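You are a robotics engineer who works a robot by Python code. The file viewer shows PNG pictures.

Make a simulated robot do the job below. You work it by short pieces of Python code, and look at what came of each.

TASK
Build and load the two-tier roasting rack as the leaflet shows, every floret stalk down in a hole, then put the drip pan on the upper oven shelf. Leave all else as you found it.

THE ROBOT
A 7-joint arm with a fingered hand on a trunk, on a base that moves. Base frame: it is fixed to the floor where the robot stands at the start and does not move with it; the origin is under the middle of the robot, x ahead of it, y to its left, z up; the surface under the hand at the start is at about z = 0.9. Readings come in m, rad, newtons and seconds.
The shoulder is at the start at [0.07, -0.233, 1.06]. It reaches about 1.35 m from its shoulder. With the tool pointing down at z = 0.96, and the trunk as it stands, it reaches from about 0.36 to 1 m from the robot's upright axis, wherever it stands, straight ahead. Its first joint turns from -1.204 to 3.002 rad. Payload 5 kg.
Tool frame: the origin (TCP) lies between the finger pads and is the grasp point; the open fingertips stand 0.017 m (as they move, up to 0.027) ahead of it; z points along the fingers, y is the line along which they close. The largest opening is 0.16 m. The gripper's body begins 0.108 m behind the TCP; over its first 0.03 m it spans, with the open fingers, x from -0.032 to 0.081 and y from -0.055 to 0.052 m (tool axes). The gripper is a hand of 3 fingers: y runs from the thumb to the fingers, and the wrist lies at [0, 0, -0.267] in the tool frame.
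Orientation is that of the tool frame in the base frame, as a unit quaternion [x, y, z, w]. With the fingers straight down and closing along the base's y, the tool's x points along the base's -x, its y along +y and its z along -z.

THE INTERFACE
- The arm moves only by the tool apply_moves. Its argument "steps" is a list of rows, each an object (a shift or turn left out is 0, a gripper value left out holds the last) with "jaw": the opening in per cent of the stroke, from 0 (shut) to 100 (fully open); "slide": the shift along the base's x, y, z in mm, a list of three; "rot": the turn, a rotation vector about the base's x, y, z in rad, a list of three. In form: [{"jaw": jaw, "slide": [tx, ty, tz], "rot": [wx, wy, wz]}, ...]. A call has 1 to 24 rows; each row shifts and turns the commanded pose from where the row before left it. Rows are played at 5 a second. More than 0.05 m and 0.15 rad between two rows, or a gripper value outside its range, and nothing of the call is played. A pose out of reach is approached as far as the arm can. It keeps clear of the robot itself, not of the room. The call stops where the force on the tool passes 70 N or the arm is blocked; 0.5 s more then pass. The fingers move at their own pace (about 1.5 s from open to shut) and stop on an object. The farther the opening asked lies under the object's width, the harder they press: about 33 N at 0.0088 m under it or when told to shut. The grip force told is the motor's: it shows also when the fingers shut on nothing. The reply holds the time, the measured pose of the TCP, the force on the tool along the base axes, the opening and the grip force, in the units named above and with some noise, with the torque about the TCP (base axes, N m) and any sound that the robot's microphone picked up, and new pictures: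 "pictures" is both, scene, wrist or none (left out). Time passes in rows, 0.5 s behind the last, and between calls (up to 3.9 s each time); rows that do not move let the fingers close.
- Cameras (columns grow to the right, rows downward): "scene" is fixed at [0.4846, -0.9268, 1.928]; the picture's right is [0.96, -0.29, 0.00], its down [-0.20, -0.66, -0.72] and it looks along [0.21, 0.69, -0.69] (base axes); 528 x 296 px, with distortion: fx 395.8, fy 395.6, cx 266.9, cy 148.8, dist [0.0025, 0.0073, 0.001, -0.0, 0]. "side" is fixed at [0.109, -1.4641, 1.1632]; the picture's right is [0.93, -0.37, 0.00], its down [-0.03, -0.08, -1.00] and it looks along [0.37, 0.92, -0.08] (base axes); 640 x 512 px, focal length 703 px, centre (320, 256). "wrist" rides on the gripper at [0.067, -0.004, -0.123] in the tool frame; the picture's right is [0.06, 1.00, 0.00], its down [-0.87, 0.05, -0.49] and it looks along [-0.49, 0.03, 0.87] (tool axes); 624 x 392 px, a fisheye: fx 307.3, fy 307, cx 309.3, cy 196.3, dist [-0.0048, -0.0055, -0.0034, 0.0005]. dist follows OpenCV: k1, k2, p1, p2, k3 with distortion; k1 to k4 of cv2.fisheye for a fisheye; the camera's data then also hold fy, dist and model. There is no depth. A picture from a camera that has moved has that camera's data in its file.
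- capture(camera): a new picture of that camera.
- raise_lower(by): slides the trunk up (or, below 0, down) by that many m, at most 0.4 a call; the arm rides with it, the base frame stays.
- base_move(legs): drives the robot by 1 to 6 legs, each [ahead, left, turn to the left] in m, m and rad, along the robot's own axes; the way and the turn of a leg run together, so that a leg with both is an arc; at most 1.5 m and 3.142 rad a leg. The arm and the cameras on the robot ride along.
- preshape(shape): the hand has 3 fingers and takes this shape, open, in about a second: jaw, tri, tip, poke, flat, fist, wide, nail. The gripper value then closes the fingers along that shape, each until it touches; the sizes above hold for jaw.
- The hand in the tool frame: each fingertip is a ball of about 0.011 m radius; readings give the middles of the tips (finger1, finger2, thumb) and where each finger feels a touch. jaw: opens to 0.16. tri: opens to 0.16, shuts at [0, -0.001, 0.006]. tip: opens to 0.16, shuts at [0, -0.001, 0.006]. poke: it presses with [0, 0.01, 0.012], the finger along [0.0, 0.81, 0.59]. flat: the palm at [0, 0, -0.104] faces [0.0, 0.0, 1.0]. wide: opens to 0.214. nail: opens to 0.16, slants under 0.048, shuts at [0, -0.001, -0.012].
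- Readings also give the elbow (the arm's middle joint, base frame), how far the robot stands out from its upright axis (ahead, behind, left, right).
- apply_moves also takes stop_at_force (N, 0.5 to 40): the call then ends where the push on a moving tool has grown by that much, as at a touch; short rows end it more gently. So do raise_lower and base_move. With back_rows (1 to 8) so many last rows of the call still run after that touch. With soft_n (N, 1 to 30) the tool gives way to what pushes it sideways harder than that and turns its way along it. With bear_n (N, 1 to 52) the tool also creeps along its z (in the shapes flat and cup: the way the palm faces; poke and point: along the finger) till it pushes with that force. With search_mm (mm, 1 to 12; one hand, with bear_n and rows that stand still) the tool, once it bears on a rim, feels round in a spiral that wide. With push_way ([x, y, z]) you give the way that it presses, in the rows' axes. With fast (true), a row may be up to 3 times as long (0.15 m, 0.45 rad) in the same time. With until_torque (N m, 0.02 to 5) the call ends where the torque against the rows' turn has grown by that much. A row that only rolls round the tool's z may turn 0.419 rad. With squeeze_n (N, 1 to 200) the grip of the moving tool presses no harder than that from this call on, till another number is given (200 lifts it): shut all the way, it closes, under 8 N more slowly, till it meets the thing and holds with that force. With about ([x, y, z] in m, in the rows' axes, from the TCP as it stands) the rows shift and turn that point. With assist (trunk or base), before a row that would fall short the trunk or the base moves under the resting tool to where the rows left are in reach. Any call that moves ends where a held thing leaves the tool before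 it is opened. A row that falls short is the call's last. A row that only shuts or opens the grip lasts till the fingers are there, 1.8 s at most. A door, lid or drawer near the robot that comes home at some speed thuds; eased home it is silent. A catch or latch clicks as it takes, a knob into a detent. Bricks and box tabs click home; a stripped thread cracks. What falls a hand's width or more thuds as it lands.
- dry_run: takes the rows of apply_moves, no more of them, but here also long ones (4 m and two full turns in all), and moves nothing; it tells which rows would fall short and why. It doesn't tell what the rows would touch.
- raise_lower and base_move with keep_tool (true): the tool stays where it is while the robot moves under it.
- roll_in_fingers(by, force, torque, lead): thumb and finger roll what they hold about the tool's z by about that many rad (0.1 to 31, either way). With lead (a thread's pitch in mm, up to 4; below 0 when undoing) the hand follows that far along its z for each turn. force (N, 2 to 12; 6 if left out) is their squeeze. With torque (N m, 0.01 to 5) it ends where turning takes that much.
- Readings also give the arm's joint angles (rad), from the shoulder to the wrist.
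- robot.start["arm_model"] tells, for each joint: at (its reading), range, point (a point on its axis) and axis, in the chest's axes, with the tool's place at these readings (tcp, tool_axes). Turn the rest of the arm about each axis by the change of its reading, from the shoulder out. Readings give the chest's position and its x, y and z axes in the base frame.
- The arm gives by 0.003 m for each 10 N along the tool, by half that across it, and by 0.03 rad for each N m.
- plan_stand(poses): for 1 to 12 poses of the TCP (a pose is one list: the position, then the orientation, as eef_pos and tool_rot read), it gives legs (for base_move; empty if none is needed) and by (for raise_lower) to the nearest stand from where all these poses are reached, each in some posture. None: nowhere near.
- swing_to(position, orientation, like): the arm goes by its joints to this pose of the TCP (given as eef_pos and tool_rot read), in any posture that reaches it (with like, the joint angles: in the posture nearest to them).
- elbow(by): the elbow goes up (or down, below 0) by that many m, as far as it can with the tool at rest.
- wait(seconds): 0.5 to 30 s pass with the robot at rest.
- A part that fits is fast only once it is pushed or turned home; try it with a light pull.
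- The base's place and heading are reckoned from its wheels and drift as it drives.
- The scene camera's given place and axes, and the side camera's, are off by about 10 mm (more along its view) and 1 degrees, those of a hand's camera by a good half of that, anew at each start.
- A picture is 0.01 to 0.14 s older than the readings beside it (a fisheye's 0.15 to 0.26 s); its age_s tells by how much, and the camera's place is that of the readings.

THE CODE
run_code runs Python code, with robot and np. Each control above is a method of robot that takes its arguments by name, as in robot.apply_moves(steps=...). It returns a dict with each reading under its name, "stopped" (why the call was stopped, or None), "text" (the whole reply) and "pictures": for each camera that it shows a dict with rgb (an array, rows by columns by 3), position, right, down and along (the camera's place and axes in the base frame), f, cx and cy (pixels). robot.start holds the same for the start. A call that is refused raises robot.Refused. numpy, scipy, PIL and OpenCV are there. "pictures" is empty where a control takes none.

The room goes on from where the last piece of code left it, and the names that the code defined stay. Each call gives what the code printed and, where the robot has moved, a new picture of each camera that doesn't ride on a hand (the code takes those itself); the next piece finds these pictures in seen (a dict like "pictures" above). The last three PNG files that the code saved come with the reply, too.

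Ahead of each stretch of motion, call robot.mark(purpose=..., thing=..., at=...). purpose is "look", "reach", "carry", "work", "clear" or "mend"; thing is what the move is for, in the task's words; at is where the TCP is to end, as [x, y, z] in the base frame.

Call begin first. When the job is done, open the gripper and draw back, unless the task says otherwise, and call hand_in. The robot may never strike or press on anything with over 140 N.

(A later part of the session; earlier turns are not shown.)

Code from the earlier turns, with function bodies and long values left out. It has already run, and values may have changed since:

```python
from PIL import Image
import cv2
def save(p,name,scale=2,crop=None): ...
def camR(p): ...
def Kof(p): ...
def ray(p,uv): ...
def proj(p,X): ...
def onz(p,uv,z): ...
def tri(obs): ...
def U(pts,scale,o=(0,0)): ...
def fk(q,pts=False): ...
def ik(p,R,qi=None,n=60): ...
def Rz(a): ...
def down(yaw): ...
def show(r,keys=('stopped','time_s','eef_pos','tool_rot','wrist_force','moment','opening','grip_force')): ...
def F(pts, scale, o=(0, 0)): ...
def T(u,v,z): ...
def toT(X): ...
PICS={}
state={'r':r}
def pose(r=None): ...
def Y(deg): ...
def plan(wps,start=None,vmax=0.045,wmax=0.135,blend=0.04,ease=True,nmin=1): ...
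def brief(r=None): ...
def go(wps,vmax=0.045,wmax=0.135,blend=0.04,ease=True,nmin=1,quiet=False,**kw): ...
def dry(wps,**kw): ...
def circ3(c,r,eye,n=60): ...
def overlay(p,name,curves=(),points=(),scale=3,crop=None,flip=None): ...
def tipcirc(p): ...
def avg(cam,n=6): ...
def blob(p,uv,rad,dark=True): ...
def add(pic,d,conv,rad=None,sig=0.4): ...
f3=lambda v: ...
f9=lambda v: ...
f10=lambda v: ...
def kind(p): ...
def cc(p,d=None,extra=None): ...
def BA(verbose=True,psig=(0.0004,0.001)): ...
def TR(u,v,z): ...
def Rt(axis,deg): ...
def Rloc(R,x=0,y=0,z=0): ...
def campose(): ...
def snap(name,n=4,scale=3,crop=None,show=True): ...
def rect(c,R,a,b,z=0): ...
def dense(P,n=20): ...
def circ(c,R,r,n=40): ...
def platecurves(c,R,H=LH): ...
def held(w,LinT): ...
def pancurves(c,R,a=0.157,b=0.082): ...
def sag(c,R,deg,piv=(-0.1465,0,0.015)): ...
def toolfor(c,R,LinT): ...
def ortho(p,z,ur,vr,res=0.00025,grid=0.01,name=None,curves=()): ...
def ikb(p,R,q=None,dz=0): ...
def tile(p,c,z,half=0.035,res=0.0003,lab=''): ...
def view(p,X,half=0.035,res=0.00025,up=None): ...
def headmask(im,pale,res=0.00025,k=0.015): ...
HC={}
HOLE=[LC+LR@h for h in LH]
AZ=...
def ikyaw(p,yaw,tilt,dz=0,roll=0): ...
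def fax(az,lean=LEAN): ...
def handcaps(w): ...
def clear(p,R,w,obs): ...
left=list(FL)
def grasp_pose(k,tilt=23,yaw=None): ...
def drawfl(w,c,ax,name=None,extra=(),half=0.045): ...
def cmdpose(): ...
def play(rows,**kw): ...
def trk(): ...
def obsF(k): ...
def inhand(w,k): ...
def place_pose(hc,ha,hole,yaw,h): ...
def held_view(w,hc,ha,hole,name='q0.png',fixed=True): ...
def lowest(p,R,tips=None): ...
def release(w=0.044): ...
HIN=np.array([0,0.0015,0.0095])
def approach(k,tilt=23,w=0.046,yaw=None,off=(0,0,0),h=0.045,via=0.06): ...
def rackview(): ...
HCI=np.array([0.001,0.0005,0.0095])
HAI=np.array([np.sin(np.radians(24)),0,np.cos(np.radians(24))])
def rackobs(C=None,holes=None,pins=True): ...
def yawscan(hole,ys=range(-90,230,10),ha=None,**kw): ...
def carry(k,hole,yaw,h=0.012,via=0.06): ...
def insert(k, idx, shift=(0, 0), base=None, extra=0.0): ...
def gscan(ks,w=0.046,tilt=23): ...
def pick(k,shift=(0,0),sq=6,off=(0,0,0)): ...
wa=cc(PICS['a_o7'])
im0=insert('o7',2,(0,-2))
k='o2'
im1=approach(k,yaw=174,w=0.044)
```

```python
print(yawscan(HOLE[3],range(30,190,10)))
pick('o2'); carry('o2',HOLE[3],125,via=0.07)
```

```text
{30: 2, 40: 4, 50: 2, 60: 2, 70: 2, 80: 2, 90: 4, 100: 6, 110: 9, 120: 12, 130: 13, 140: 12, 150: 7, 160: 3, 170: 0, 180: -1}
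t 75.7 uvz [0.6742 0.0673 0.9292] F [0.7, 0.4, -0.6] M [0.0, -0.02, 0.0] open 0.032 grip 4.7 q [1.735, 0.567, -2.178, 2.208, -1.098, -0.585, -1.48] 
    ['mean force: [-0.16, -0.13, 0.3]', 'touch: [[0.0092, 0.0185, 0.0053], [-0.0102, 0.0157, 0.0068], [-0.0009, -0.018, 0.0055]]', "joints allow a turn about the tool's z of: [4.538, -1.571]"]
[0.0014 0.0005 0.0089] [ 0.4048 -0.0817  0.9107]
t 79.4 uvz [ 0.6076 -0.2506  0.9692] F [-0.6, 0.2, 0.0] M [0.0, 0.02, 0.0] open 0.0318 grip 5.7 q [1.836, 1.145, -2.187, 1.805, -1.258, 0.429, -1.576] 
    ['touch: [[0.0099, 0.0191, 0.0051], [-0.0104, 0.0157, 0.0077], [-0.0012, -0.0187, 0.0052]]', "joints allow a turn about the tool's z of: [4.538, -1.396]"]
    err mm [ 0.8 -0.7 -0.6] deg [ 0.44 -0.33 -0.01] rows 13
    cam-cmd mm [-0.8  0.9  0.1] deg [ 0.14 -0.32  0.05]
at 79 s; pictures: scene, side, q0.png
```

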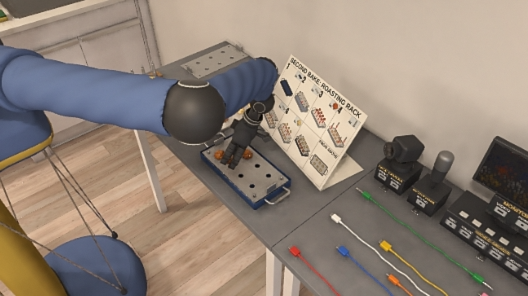

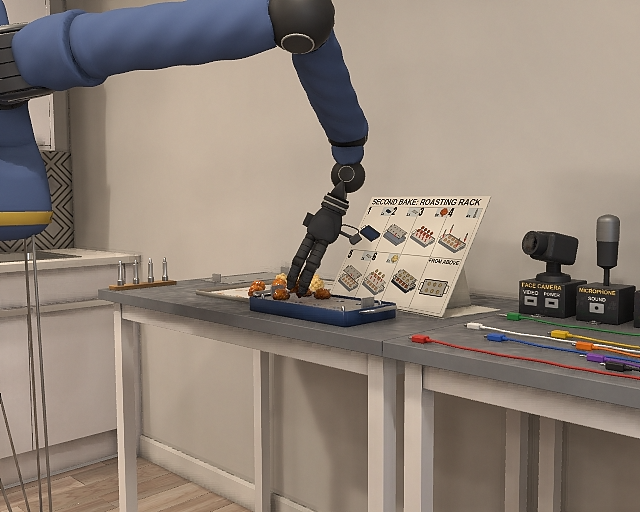

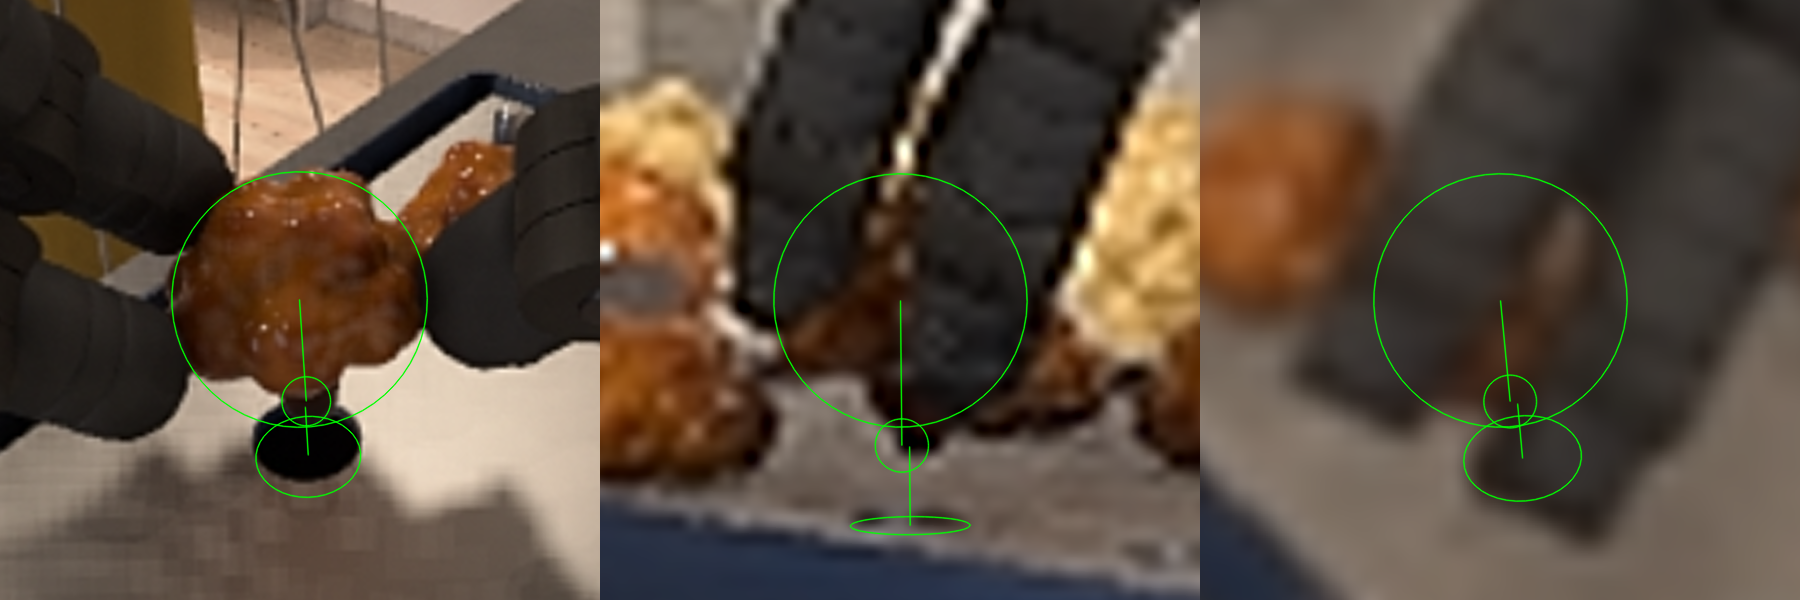

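```python
im0=insert('o2',3,(-0.5,1),extra=-0.0007)
if im0 is not None:
    gscan([k for k in left if k[0]=='o'],0.044)
    k='o5'; im1=approach(k,yaw=62,w=0.044)
    Image.fromarray(np.hstack([im0,im1,rackview()])).save('q0.png')
```

```text
t 81.1 uvz [ 0.6057 -0.2509  0.9524] F [-0.8, -0.1, -0.1] M [0.01, 0.02, 0.04] open 0.0318 grip 6.2 q [1.808, 1.141, -2.189, 1.796, -1.237, 0.417, -1.58] STOP:stopped in row 4: the force on the tool changed by as much as was asked; the commanded pose now lies on the row's line, as far along as the tool got
    ['touch: [[0.0095, 0.0197, 0.006], [-0.0101, 0.0153, 0.0074], [-0.0005, -0.0178, 0.0049]]', "joints allow a turn about the tool's z of: [4.538, -1.396]", "stopped in row 4: the force on the tool changed by as much as was asked; the commanded pose now lies on the row's line, as far along as the tool got"]
went 17.4 of 17.8
o3 68 [(-20, np.float64(2.9)), (-10, np.float64(-0.6)), (0, np.float64(-1.7)), (10, np.float64(-0.9)), (20, np.float64(1.2))] rev [(-15, np.float64(-14.8)), (0, np.float64(-11.4)), (15, np.float64(-3.0))]
o5 68 [(-20, np.float64(2.9)), (-10, np.float64(-0.5)), (0, np.float64(-1.5)), (10, np.float64(-0.6)), (20, np.float64(1.5))] rev [(-15, np.float64(-14.6)), (0, np.float64(-11.0)), (15, np.float64(-2.9))]
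o6 215 [(-20, np.float64(-0.1)), (-10, np.float64(-0.5)), (0, np.float64(-5.5)), (10, np.float64(-10.6)), (20, np.float64(-6.8))] rev [(-15, np.float64(5.0)), (0, np.float64(-4.8)), (15, np.float64(-14.0))]
o8 225 [(-20, np.float64(-4.4)), (-10, np.float64(-4.4)), (0, np.float64(-0.3)), (10, np.float64(0.3)), (20, np.float64(-1.5))] rev [(-15, np.float64(-0.8)), (0, np.float64(-11.6)), (15, np.float64(-14.4))]
t 86.5 uvz [0.7649 0.0718 0.976 ] F [-0.1, 0.0, -0.5] M [-0.01, 0.0, 0.02] open 0.0439 grip 0.0 q [1.841, 0.209, -2.278, 1.597, -1.328, 0.337, 0.166] 
    ["joints allow a turn about the tool's z of: [2.793, -3.142]"]
    err mm [ 1.1 -1.6  1.1] deg [-0.1   0.23  0.12] rows 14
    cam-cmd mm [ 1.3 -1.   0.2] deg [-0.02  0.13  0.23]
clear -1.2
at 86 s; pictures: scene, side, q0.png
```

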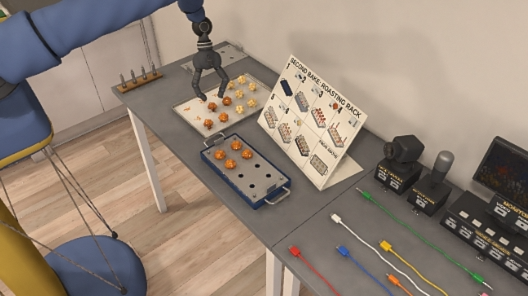

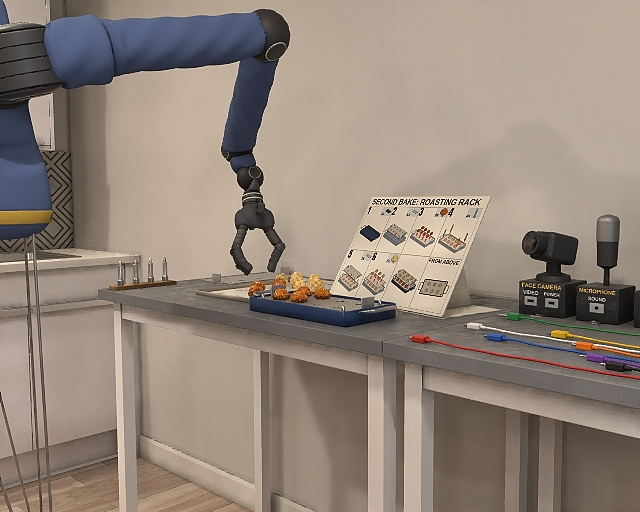

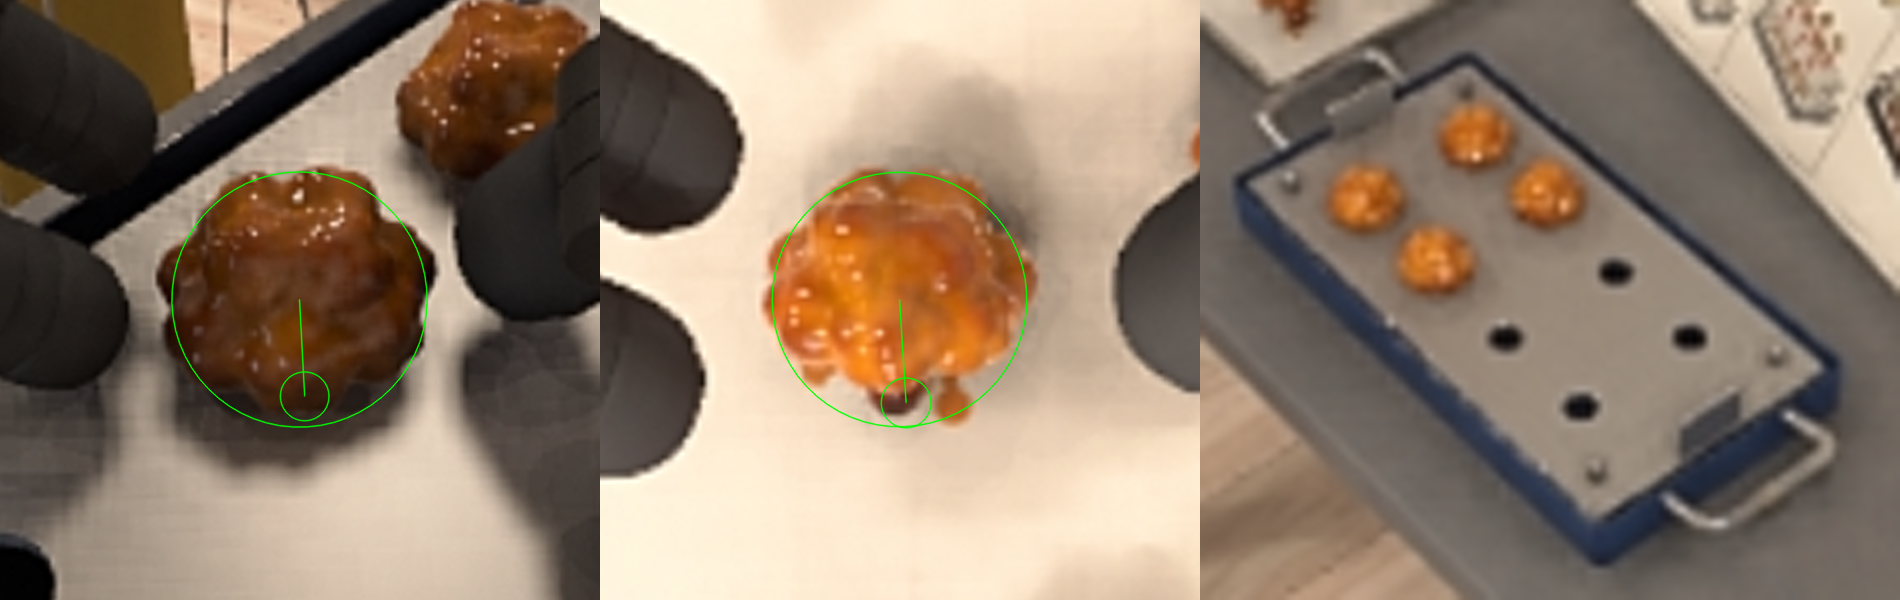

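```python
print(yawscan(HOLE[4],range(30,190,10)))
AZ['o5']=-116
pick('o5',(1.1,2.1),off=(0,0.001,0)); carry('o5',HOLE[4],62,via=0.07)
```

```text
{30: 2, 40: 5, 50: 9, 60: 10, 70: 9, 80: 8, 90: 8, 100: 8, 110: 9, 120: 10, 130: 13, 140: 12, 150: 7, 160: 3, 170: 0, 180: -1}
t 89.0 uvz [0.7639 0.0745 0.9326] F [-0.5, -0.8, 0.4] M [-0.01, -0.02, 0.01] open 0.0301 grip 6.3 q [1.78, 0.199, -2.286, 1.564, -1.304, 0.295, 0.171] 
    ['mean force: [0.39, -0.11, -0.08]', 'touch: [[0.0089, 0.0196, 0.0071], [-0.0102, 0.0188, 0.0098], [-0.001, -0.0173, 0.0099]]', "joints allow a turn about the tool's z of: [2.793, -3.142]"]
[-0.0002  0.0005  0.01  ] [ 0.405  -0.0249  0.914 ]
t 92.1 uvz [ 0.6733 -0.3163  0.9714] F [-0.6, -0.6, -0.3] M [0.0, 0.01, 0.01] open 0.0298 grip 5.6 q [1.892, 1.391, -2.192, 1.845, -0.942, 0.239, -0.621] 
    ['touch: [[0.0099, 0.0192, 0.0067], [-0.0101, 0.0176, 0.0097], [-0.0011, -0.0169, 0.0099]]', "joints allow a turn about the tool's z of: [3.665, -2.269]"]
    err mm [-0.1 -1.5  1.2] deg [-0.1   0.07  0.09] rows 13
    cam-cmd mm [-0.1  1.1  0.5] deg [ 0.11  0.1  -0.03]
at 92 s; pictures: scene, side, q0.png
```

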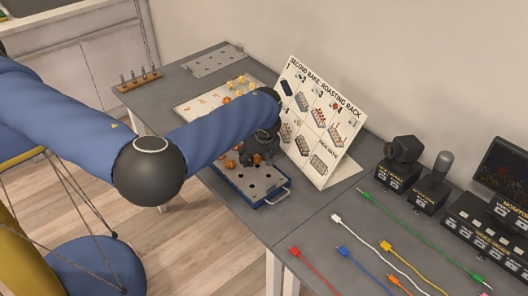

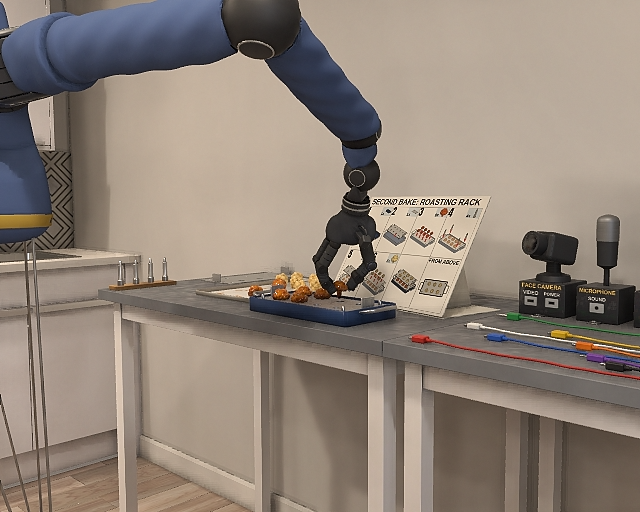

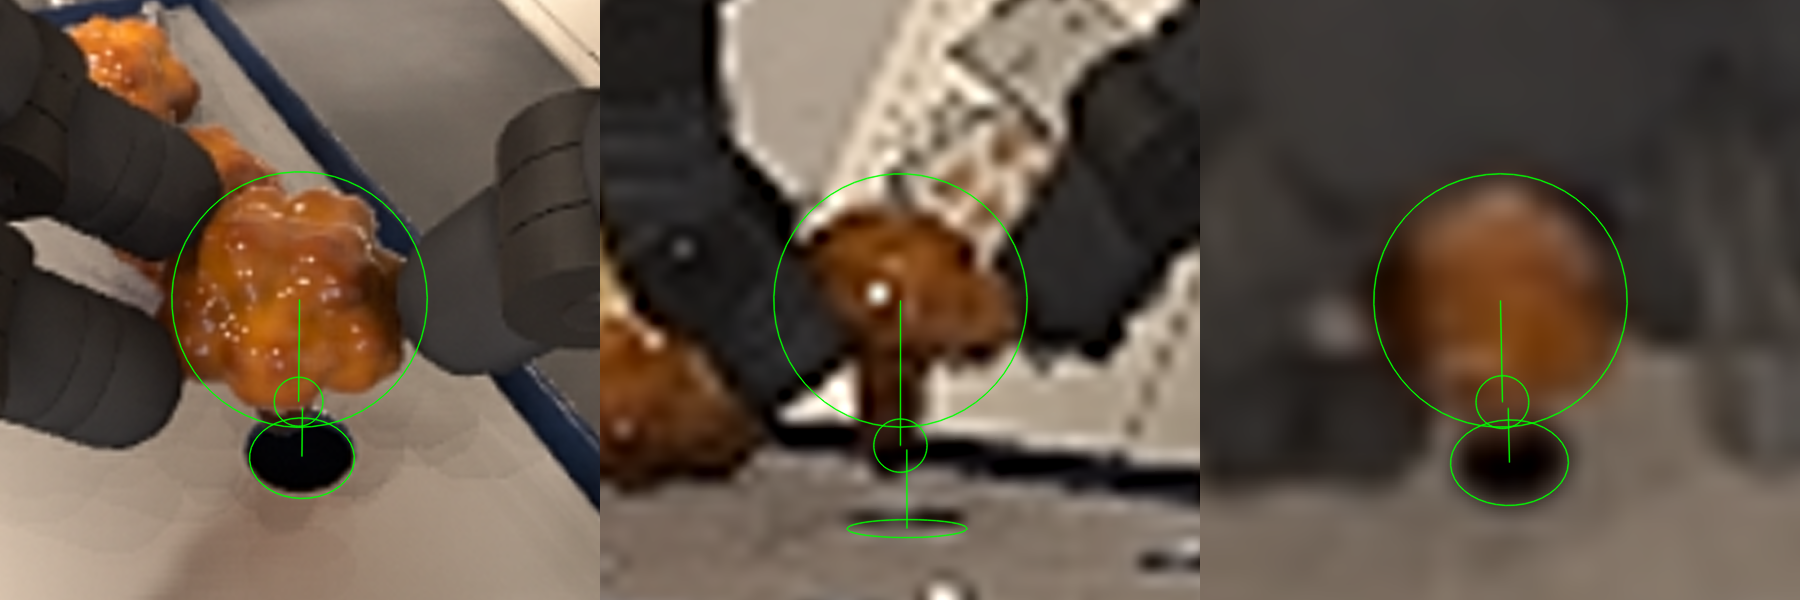

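```python
im0=insert('o5',4,(-0.5,-3),extra=-0.001)
if im0 is not None:
    gscan([k for k in left if k[0]=='o'],0.044)
    k='o3'; im1=approach(k,yaw=60,w=0.044)
    Image.fromarray(np.hstack([im0,im1,rackview()])).save('q0.png')
```

```text
t 93.4 uvz [ 0.6776 -0.3156  0.9549] F [0.3, -0.4, 0.0] M [0.03, 0.01, 0.0] open 0.0298 grip 5.8 q [1.904, 1.379, -2.222, 1.834, -0.922, 0.243, -0.62] 
    ['touch: [[0.01, 0.0187, 0.0066], [-0.0098, 0.0187, 0.0087], [-0.0012, -0.0167, 0.0101]]', "joints allow a turn about the tool's z of: [3.665, -2.269]"]
went 15.3 of 15.9
o3 68 [(-20, np.float64(2.9)), (-10, np.float64(-0.6)), (0, np.float64(-1.7)), (10, np.float64(-0.9)), (20, np.float64(1.2))] rev [(-15, np.float64(-14.8)), (0, np.float64(-11.4)), (15, np.float64(-3.0))]
o6 215 [(-20, np.float64(-0.1)), (-10, np.float64(-0.5)), (0, np.float64(-5.5)), (10, np.float64(-10.6)), (20, np.float64(-6.8))] rev [(-15, np.float64(5.0)), (0, np.float64(-4.8)), (15, np.float64(-14.0))]
o8 225 [(-20, np.float64(-4.4)), (-10, np.float64(-4.4)), (0, np.float64(-0.3)), (10, np.float64(6.6)), (20, np.float64(7.4))] rev [(-15, np.float64(9.3)), (0, np.float64(15.4)), (15, np.float64(17.7))]
t 97.3 uvz [ 0.6894 -0.005   0.978 ] F [-0.5, 0.6, -0.3] M [-0.02, 0.02, -0.03] open 0.0449 grip 0.0 q [1.89, 0.382, -2.283, 1.848, -1.323, 0.253, 0.272] 
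    ["joints allow a turn about the tool's z of: [2.618, -3.316]"]
    err mm [ 0.4 -2.8  3.1] deg [-0.03  0.08  0.16] rows 10
    cam-cmd mm [ 0.2 -1.   2.5] deg [0.   0.   0.14]
clear -1.0
at 97 s; pictures: scene, side, q0.png
```

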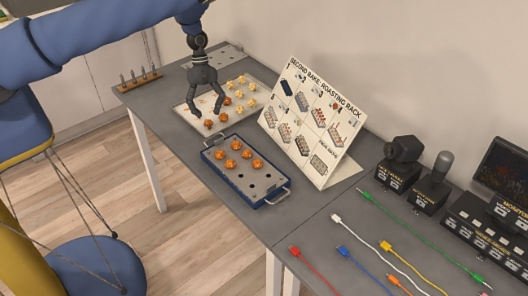

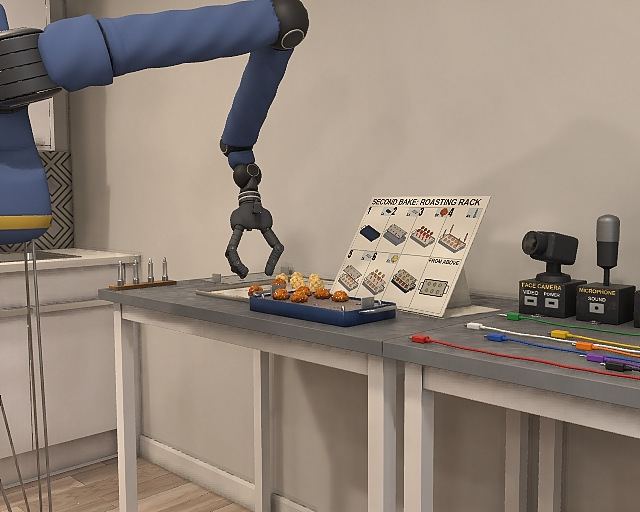

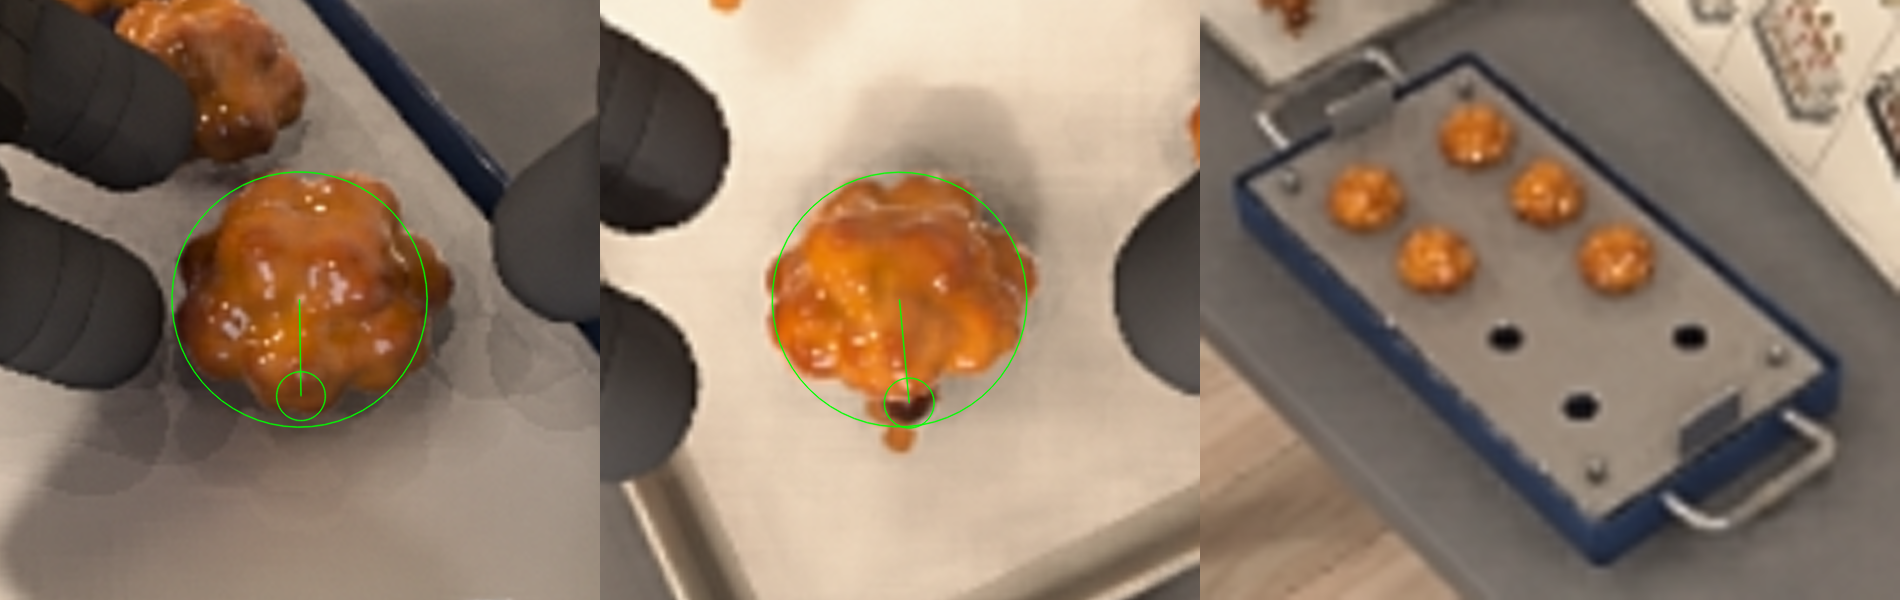

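```python
print(yawscan(HOLE[5],range(30,190,10)))
pick('o3',(0.75,1.3),off=(0,0.0005,0)); carry('o3',HOLE[5],95,via=0.07)
```

```text
{30: 2, 40: 4, 50: 2, 60: 2, 70: 2, 80: 2, 90: 4, 100: 6, 110: 9, 120: 12, 130: 13, 140: 12, 150: 7, 160: 3, 170: 0, 180: -1}
t 99.9 uvz [ 0.6907 -0.002   0.9307] F [0.5, 0.2, 1.0] M [-0.02, -0.01, 0.02] open 0.0313 grip 3.6 q [1.826, 0.363, -2.306, 1.808, -1.285, 0.208, 0.276] 
    ['mean force: [0.08, -0.03, 0.32]', 'touch: [[0.0096, 0.0195, 0.0072], [-0.0094, 0.0156, 0.0082], [-0.0013, -0.0177, 0.0079]]', "joints allow a turn about the tool's z of: [2.793, -3.316]"]
[-0.0002  0.0005  0.0092] [ 0.403  -0.0987  0.9099]
t 103.4 uvz [ 0.6059 -0.3136  0.9702] F [0.3, -0.6, -0.3] M [0.01, -0.01, 0.01] open 0.0288 grip 4.0 q [1.847, 1.325, -2.157, 1.782, -1.199, 0.421, -1.213] 
    ['touch: [[0.0101, 0.02, 0.0076], [-0.0094, 0.0151, 0.0081], [-0.0003, -0.0181, 0.009]]', "joints allow a turn about the tool's z of: [4.189, -1.745]"]
    err mm [ 1.4 -1.2  0.7] deg [ 0.12  0.18 -0.11] rows 12
    cam-cmd mm [ 1.2 -0.4  2.2] deg [0.13 0.06 0.08]
at 103 s; pictures: scene, side, q0.png
```

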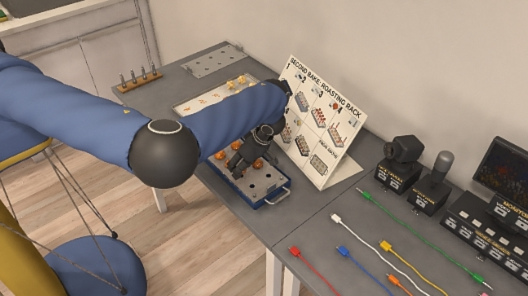

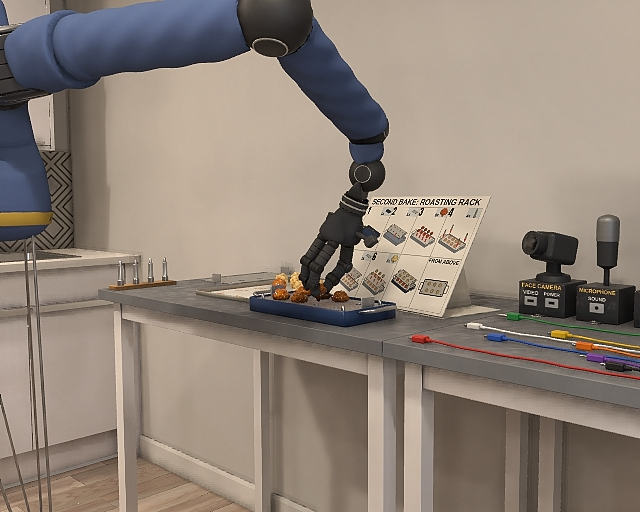

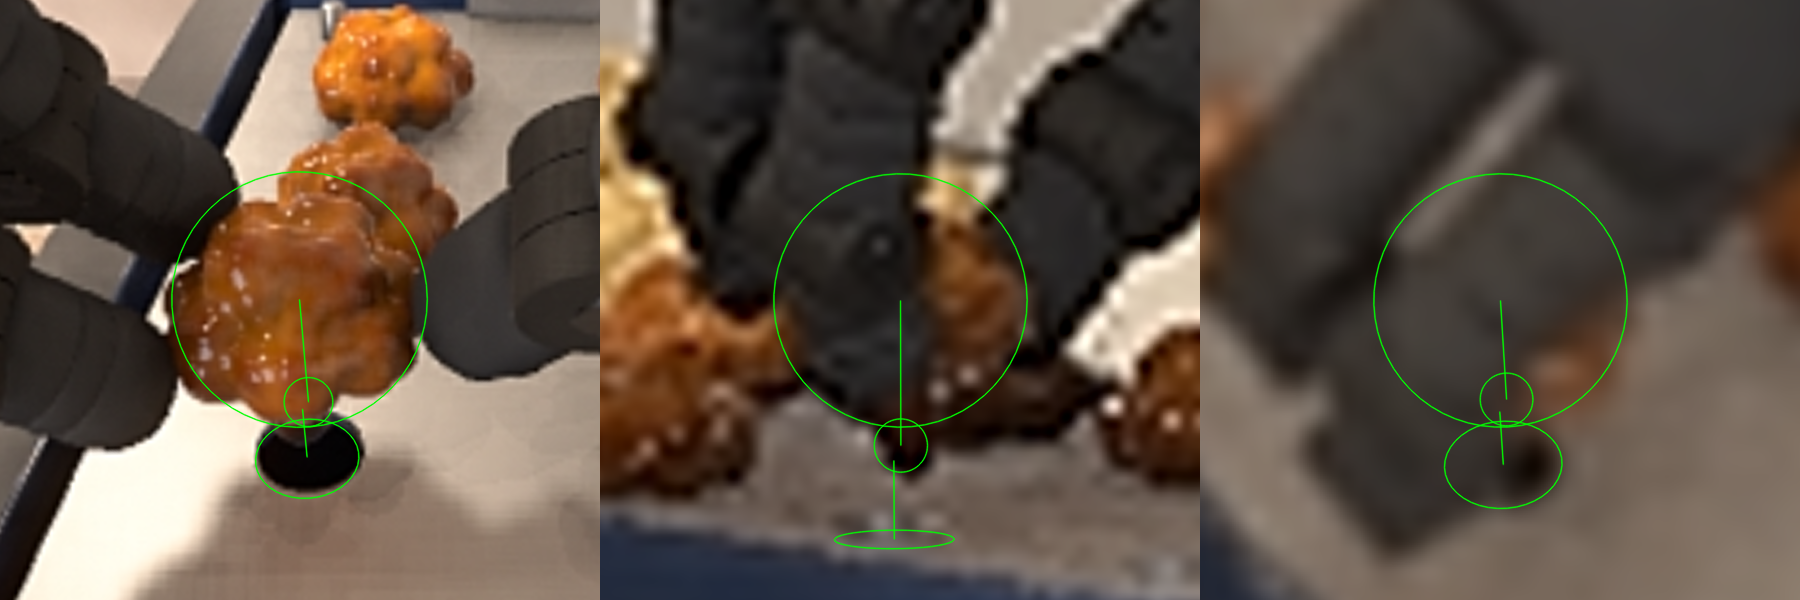

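```python
im0=insert('o3',5,(-2,-1),extra=-0.001)
if im0 is not None:
    gscan([k for k in left if k[0]=='o'],0.044)
    for k in('o6','o8'):
        print(k,[(y,t,round(clear(*grasp_pose(k,t,y)[:2],0.044,obsF(k))*1000,1)) for y in (200,210,220,230) for t in (15,23)])
    Image.fromarray(im0).save('q0.png')
```

```text
t 104.6 uvz [ 0.606  -0.3115  0.9521] F [-0.1, -0.1, 1.2] M [0.01, -0.02, 0.04] open 0.0288 grip 4.8 q [1.812, 1.314, -2.159, 1.772, -1.164, 0.412, -1.213] 
    ['touch: [[0.01, 0.0197, 0.0066], [-0.0092, 0.0154, 0.0081], [0.0009, -0.0207, 0.0099]]', "joints allow a turn about the tool's z of: [4.189, -1.745]"]
went 17.4 of 19.5
o6 215 [(-20, np.float64(-0.1)), (-10, np.float64(-0.5)), (0, np.float64(-5.5)), (10, np.float64(-10.6)), (20, np.float64(-6.8))] rev [(-15, np.float64(5.0)), (0, np.float64(1.4)), (15, np.float64(-1.3))]
o8 225 [(-20, np.float64(-4.4)), (-10, np.float64(-4.4)), (0, np.float64(-0.3)), (10, np.float64(6.6)), (20, np.float64(7.4))] rev [(-15, np.float64(9.3)), (0, np.float64(15.4)), (15, np.float64(17.7))]
o6 [(200, 15, np.float64(-0.4)), (200, 23, np.float64(-0.4)), (210, 15, np.float64(-5.7)), (210, 23, np.float64(-2.6)), (220, 15, np.float64(-10.9)), (220, 23, np.float64(-8.2)), (230, 15, np.float64(-6.8)), (230, 23, np.float64(-7.5))]
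o8 [(200, 15, np.float64(-1.5)), (200, 23, np.float64(-2.9)), (210, 15, np.float64(-2.6)), (210, 23, np.float64(-5.0)), (220, 15, np.float64(0.1)), (220, 23, np.float64(-2.8)), (230, 15, np.float64(5.9)), (230, 23, np.float64(2.9))]
at 107 s; pictures: scene, side, q0.png
```

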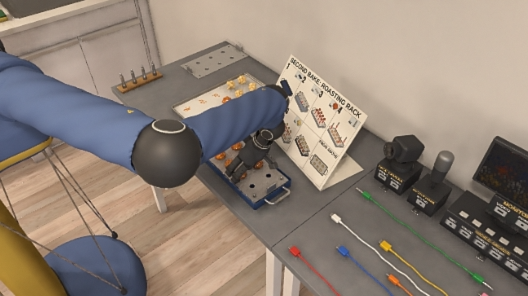

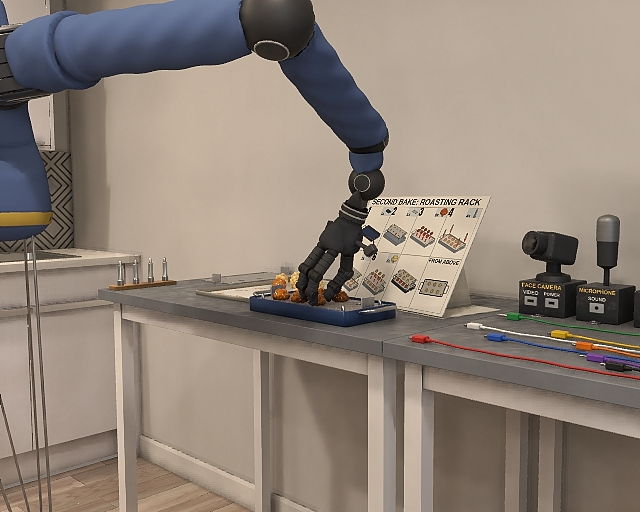

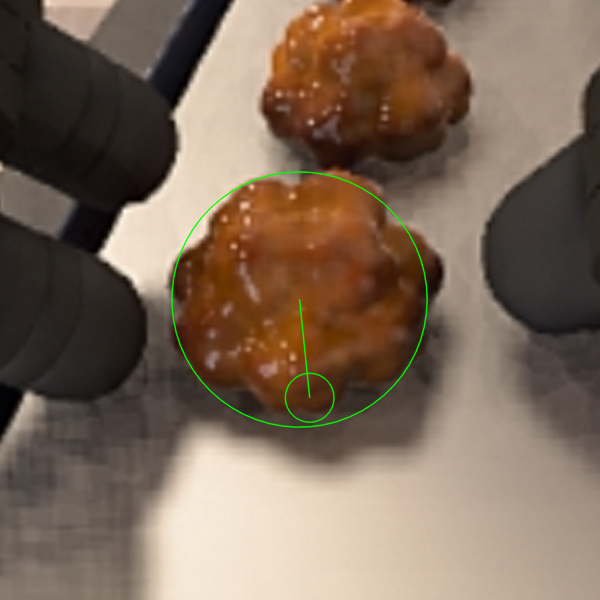

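```python
HAR=HAI*[-1,1,1]
ys=list(range(-90,121,15)); print('    ',' '.join('%5d'%y for y in ys))
for i in (6,7):
    out=[]
    for y in ys:
        q,e,m=ikyaw(HOLE[i]+[0,0,0.04],y,24); out.append('%5.2f'%m if e<2e-3 else '  -- ')
    print('h',i,' '.join(out)); print('   ',' '.join('%5d'%v for v in yawscan(HOLE[i],ys,ha=HAR).values()))
print(ikyaw(HC['o8'],45,-23),ikyaw(HC['o6'],30,-23))
print(yawscan(HOLE[6],range(30,190,10)))
```

```text
-90   -75   -60   -45   -30   -15     0    15    30    45    60    75    90   105   120
h 6  0.32  0.24  0.19  0.16  0.13  0.11  0.10  0.09  0.09  0.09  0.10  0.10  0.11  0.13  0.16
        3     1     0     2     2     1    -1    -9    -9    -2     7     7     7     8    11
h 7  0.29  0.21  0.16  0.13  0.11  0.09  0.08  0.08  0.08  0.08  0.08  0.08  0.08  0.09  0.11
        7     8     7     2     1     1    -1    -9    -9    -2     7     6     3     1     0
(array([ 1.5265,  0.7692, -1.885 ,  1.8109, -0.8489, -0.1966,  0.1784]), np.float64(3.8103638615595253e-16), np.float64(0.6171682915909354)) (array([ 1.5206,  0.9362, -1.901 ,  2.0151, -0.8792, -0.3703,  0.425 ]), np.float64(3.4944554308811716e-16), np.float64(0.49816397342262286))
{30: 1, 40: 3, 50: 6, 60: 10, 70: 9, 80: 8, 90: 8, 100: 8, 110: 4, 120: -2, 130: -5, 140: -6, 150: -1, 160: 3, 170: 0, 180: -4}
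at 107 s; pictures: none, as the robot has not moved
```

```python
k='o8'; im1=approach(k,tilt=-23,yaw=45,w=0.046)
Image.fromarray(np.hstack([im1,rackview()])).save('q0.png'); save(PICS['a_'+k]['rgb'][::-1,::-1],'w.png',3)
```

```text
t 110.2 uvz [0.826  0.0546 0.9784] F [-0.3, -0.5, 0.6] M [0.0, -0.02, 0.01] open 0.0453 grip 0.0 q [1.651, 0.787, -1.943, 1.873, -0.862, -0.147, 0.241] 
    ["joints allow a turn about the tool's z of: [2.793, -3.316]"]
    err mm [ 0.9 -0.9  3.5] deg [0.28 0.24 0.24] rows 13
    cam-cmd mm [0.7 0.2 2. ] deg [ 0.21 -0.05  0.23]
clear 15.0
at 110 s; pictures: scene, side, q0.png, w.png
```

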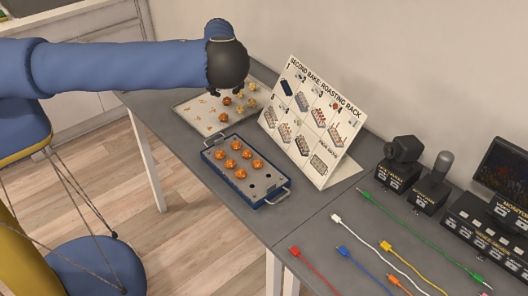

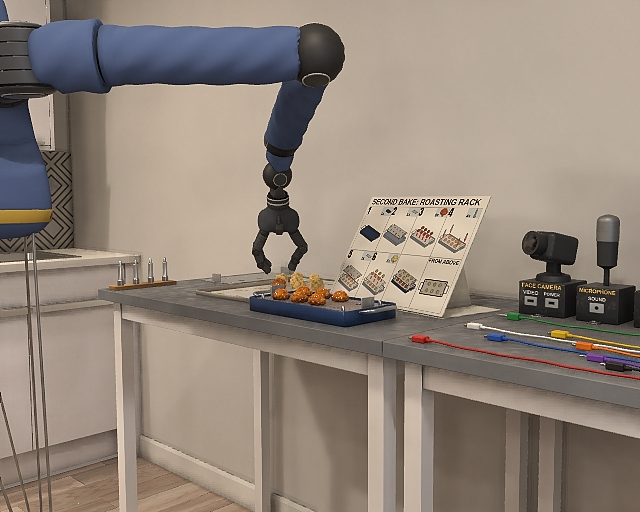

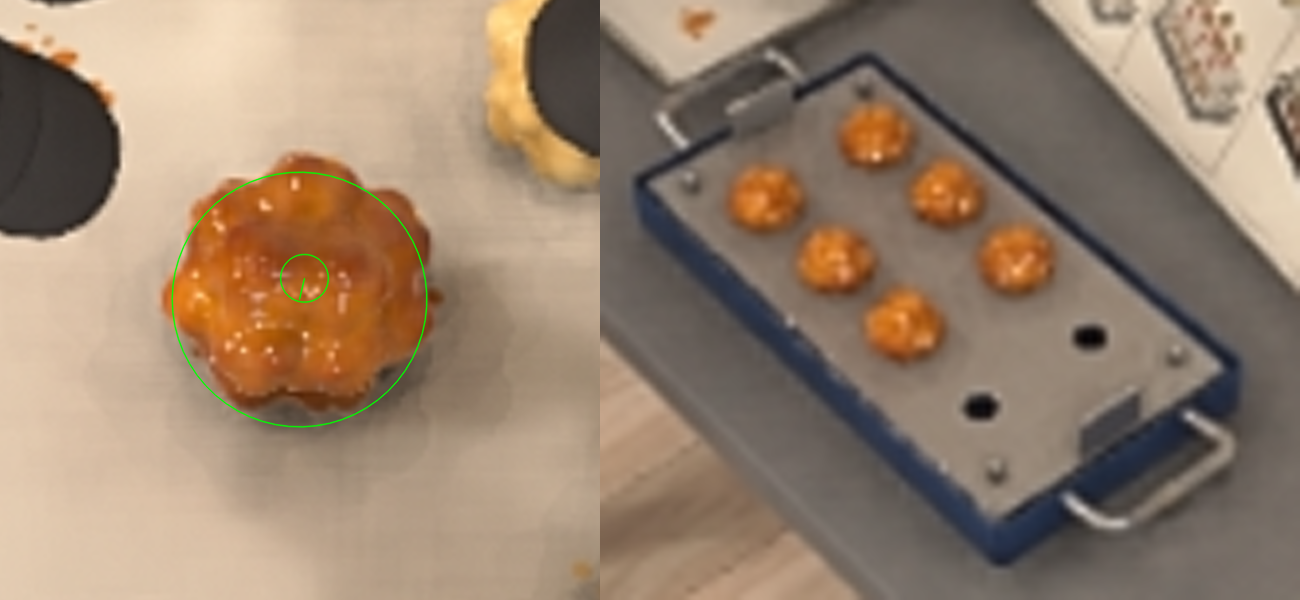

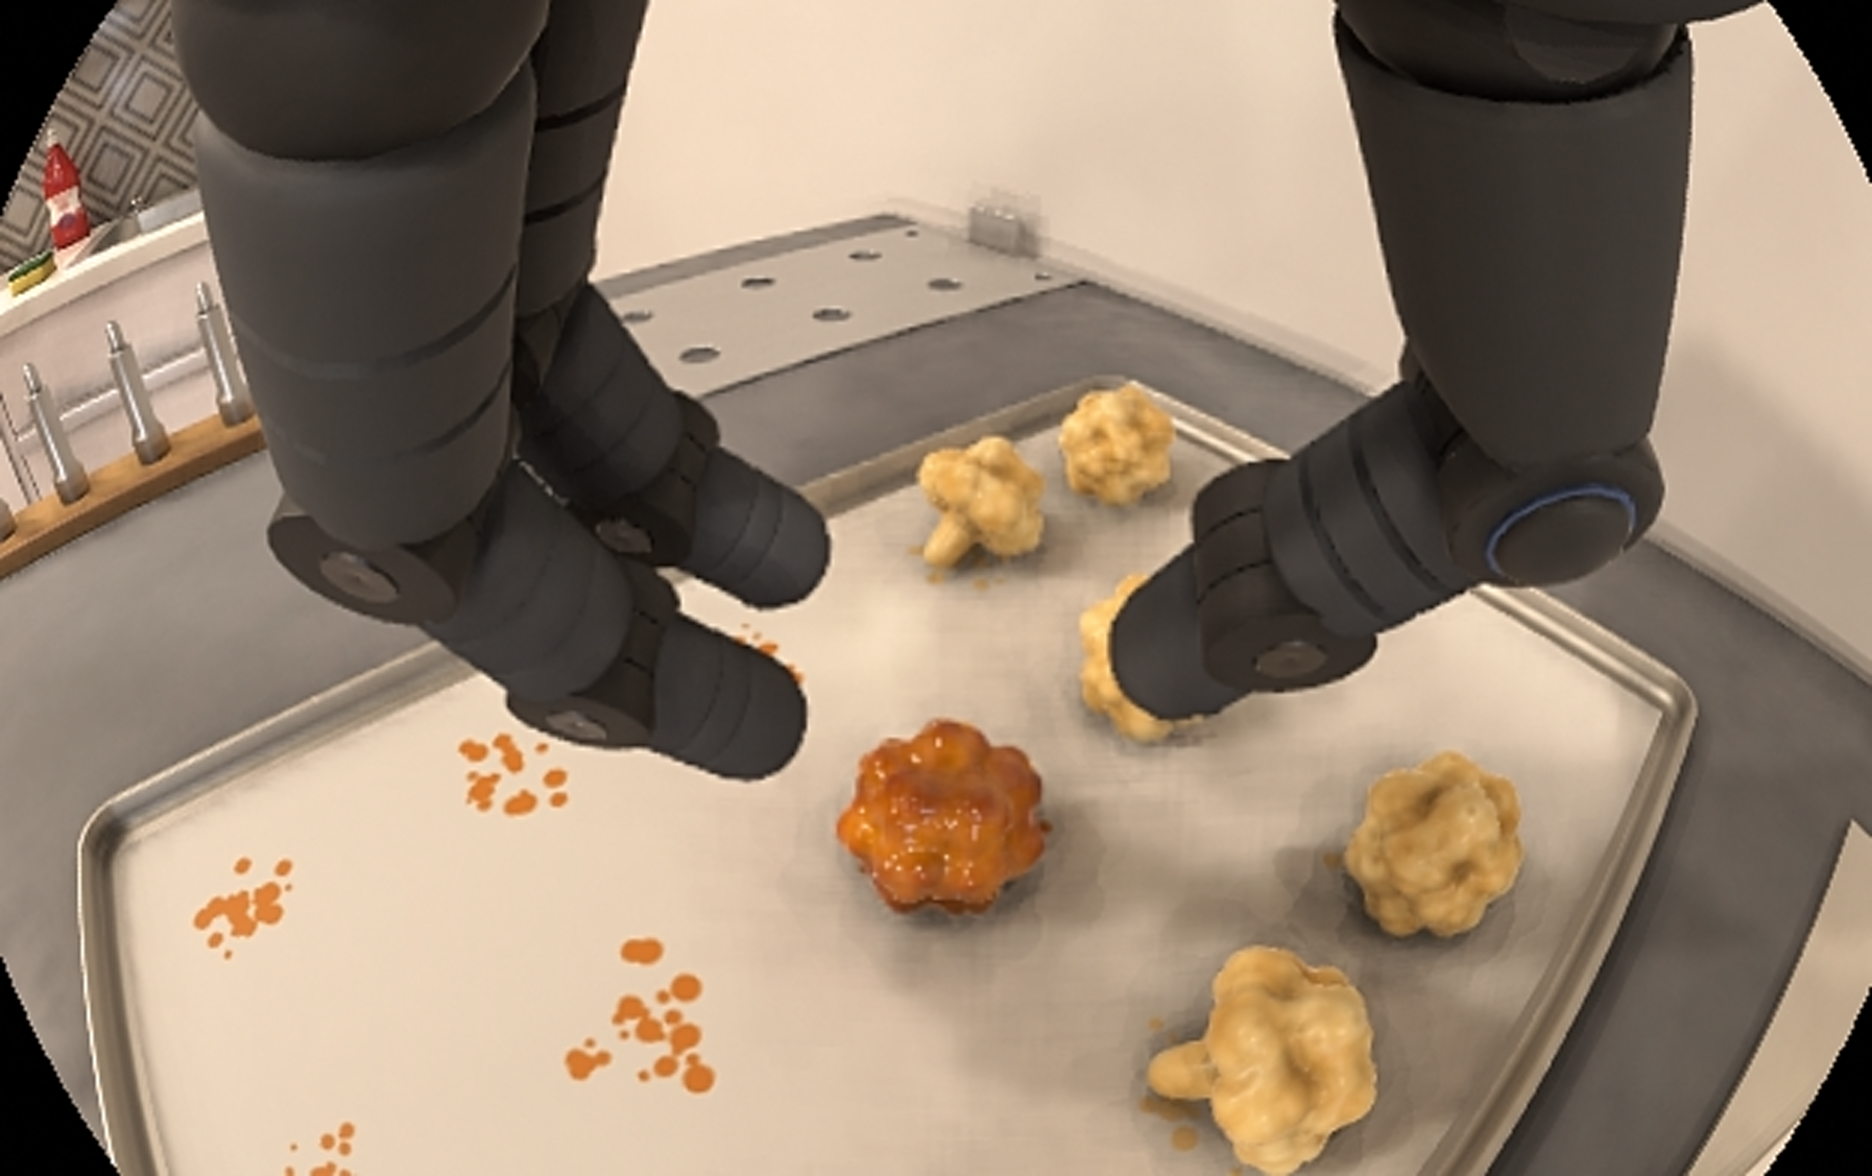

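```python
state['cmd']=(state['cmd'][0]+[0,0,0.001],state['cmd'][1])
pick('o8',(0.3,0.3))
def carry(k,hole,yaw,h=0.012,via=0.06,check=True):
    hc,ha=state['h']
    pp,Rp=place_pose(hc,ha,hole,yaw,h); p,R=cmdpose(); top=max(p[2]+via,pp[2]+0.03)
    mid=pp+(p-pp)*0.05; mid[2]=pp[2]+0.04; wps=[(np.r_[p[:2],top],R),(mid,Rp),(pp,Rp)]
    t=robot.dry_run(steps=plan(wps+[(pp-[0,0,0.017],Rp)])[0][:24])['text']
    if not t.startswith('every row'): print(t); return False
    robot.mark(purpose='carry',thing=('glazed' if k[0]=='o' else 'pale')+' floret to its hole',at=list(hole+[0,0,0.028]))
    r=go(wps); trk()
    wd=snap('d_'+k,show=False,n=3); held_view(wd,hc,ha,hole); state['hole']=hole; return True
carry('o8',HOLE[6],65,via=0.07)
```

```text
t 113.0 uvz [0.825 0.054 0.93 ] F [-0.2, -0.2, -0.4] M [0.02, -0.01, 0.0] open 0.0287 grip 4.5 q [1.583, 0.775, -1.951, 1.838, -0.813, -0.183, 0.197] 
    ['mean force: [-0.07, -0.23, 0.2]', 'touch: [[0.0076, 0.0157, 0.007], [-0.011, 0.0166, 0.0043], [-0.0016, -0.0183, 0.0088]]', "joints allow a turn about the tool's z of: [2.967, -3.316]"]
[-0.0002  0.0005  0.0106] [-0.404  -0.004   0.9147]
t 116.4 uvz [ 0.6734 -0.368   0.971 ] F [-0.2, -0.3, 0.1] M [-0.01, 0.0, 0.03] open 0.0287 grip 5.8 q [1.958, 0.904, -2.428, 1.772, -1.386, -0.019, -0.353] 
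    ['touch: [[0.0083, 0.0165, 0.0066], [-0.0109, 0.0168, 0.006], [-0.0024, -0.0181, 0.0092]]', "joints allow a turn about the tool's z of: [3.316, -2.618]"]
    err mm [-1.8 -0.7  0. ] deg [-0.08 -0.13 -0.16] rows 14
    cam-cmd mm [-1.  0.  0.] deg [ 0.06 -0.04 -0.22]
at 116 s; pictures: scene, side, q0.png
```

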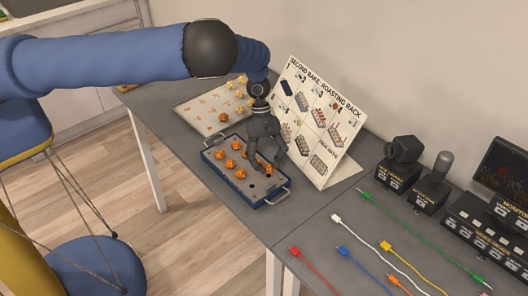

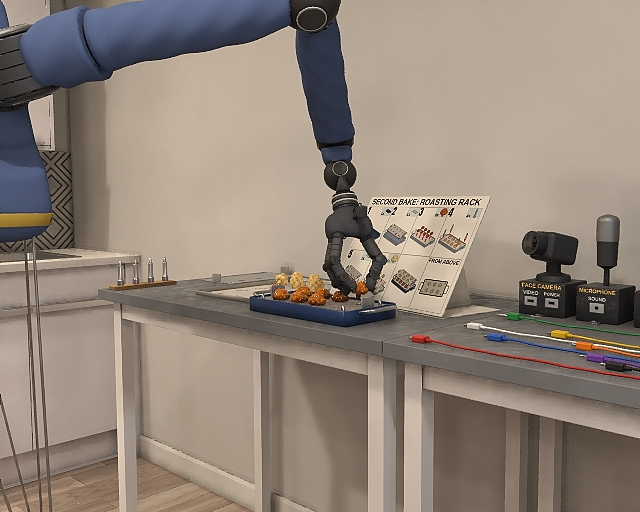

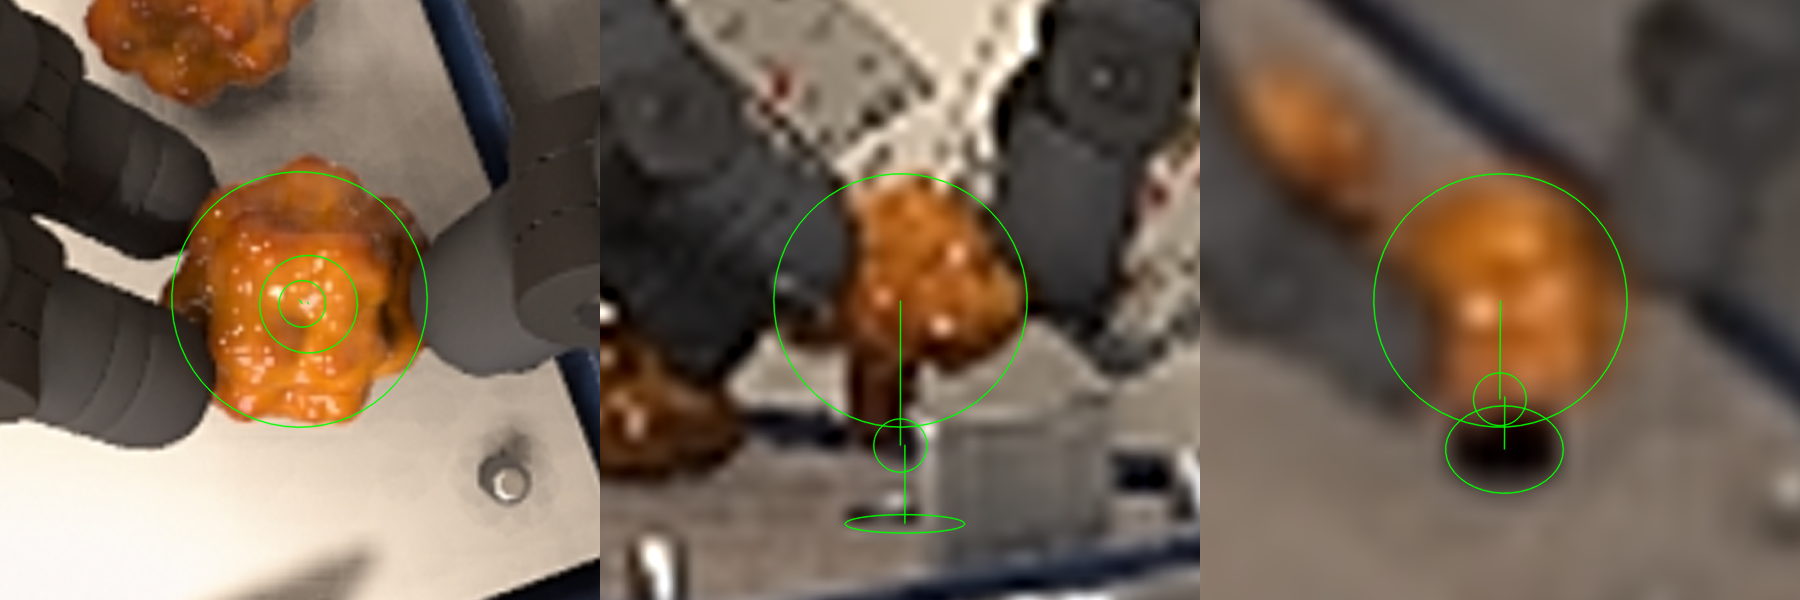

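```python
hc,ha=state['h']
def hv(n,half=0.03):
    w=cc(PICS[n]); im,_,_=view(w,w['tcp']+w['R']@hc,half,0.0001,up=-w['down']); im=np.ascontiguousarray(im[::-1,::-1]); 
    im=np.clip((im/255.)**0.75*255,0,255).astype(np.uint8)
    for g in range(0,600,50): cv2.line(im,(g,295),(g,305),(0,255,0),1); cv2.line(im,(295,g),(305,g),(0,255,0),1)
    return im
wd=snap('d_o8',n=8,show=False)
Image.fromarray(np.hstack([hv('b_o8'),hv('d_o8')])).save('q0.png')
d_=cc(avg('side',10)); s_=cc(avg('scene',10))
save(d_,'q1.png',20,(335,270,385,312)); save(s_,'q2.png',24,(250,152,290,190))
```

```text
at 116 s; pictures: q0.png, q1.png, q2.png
```

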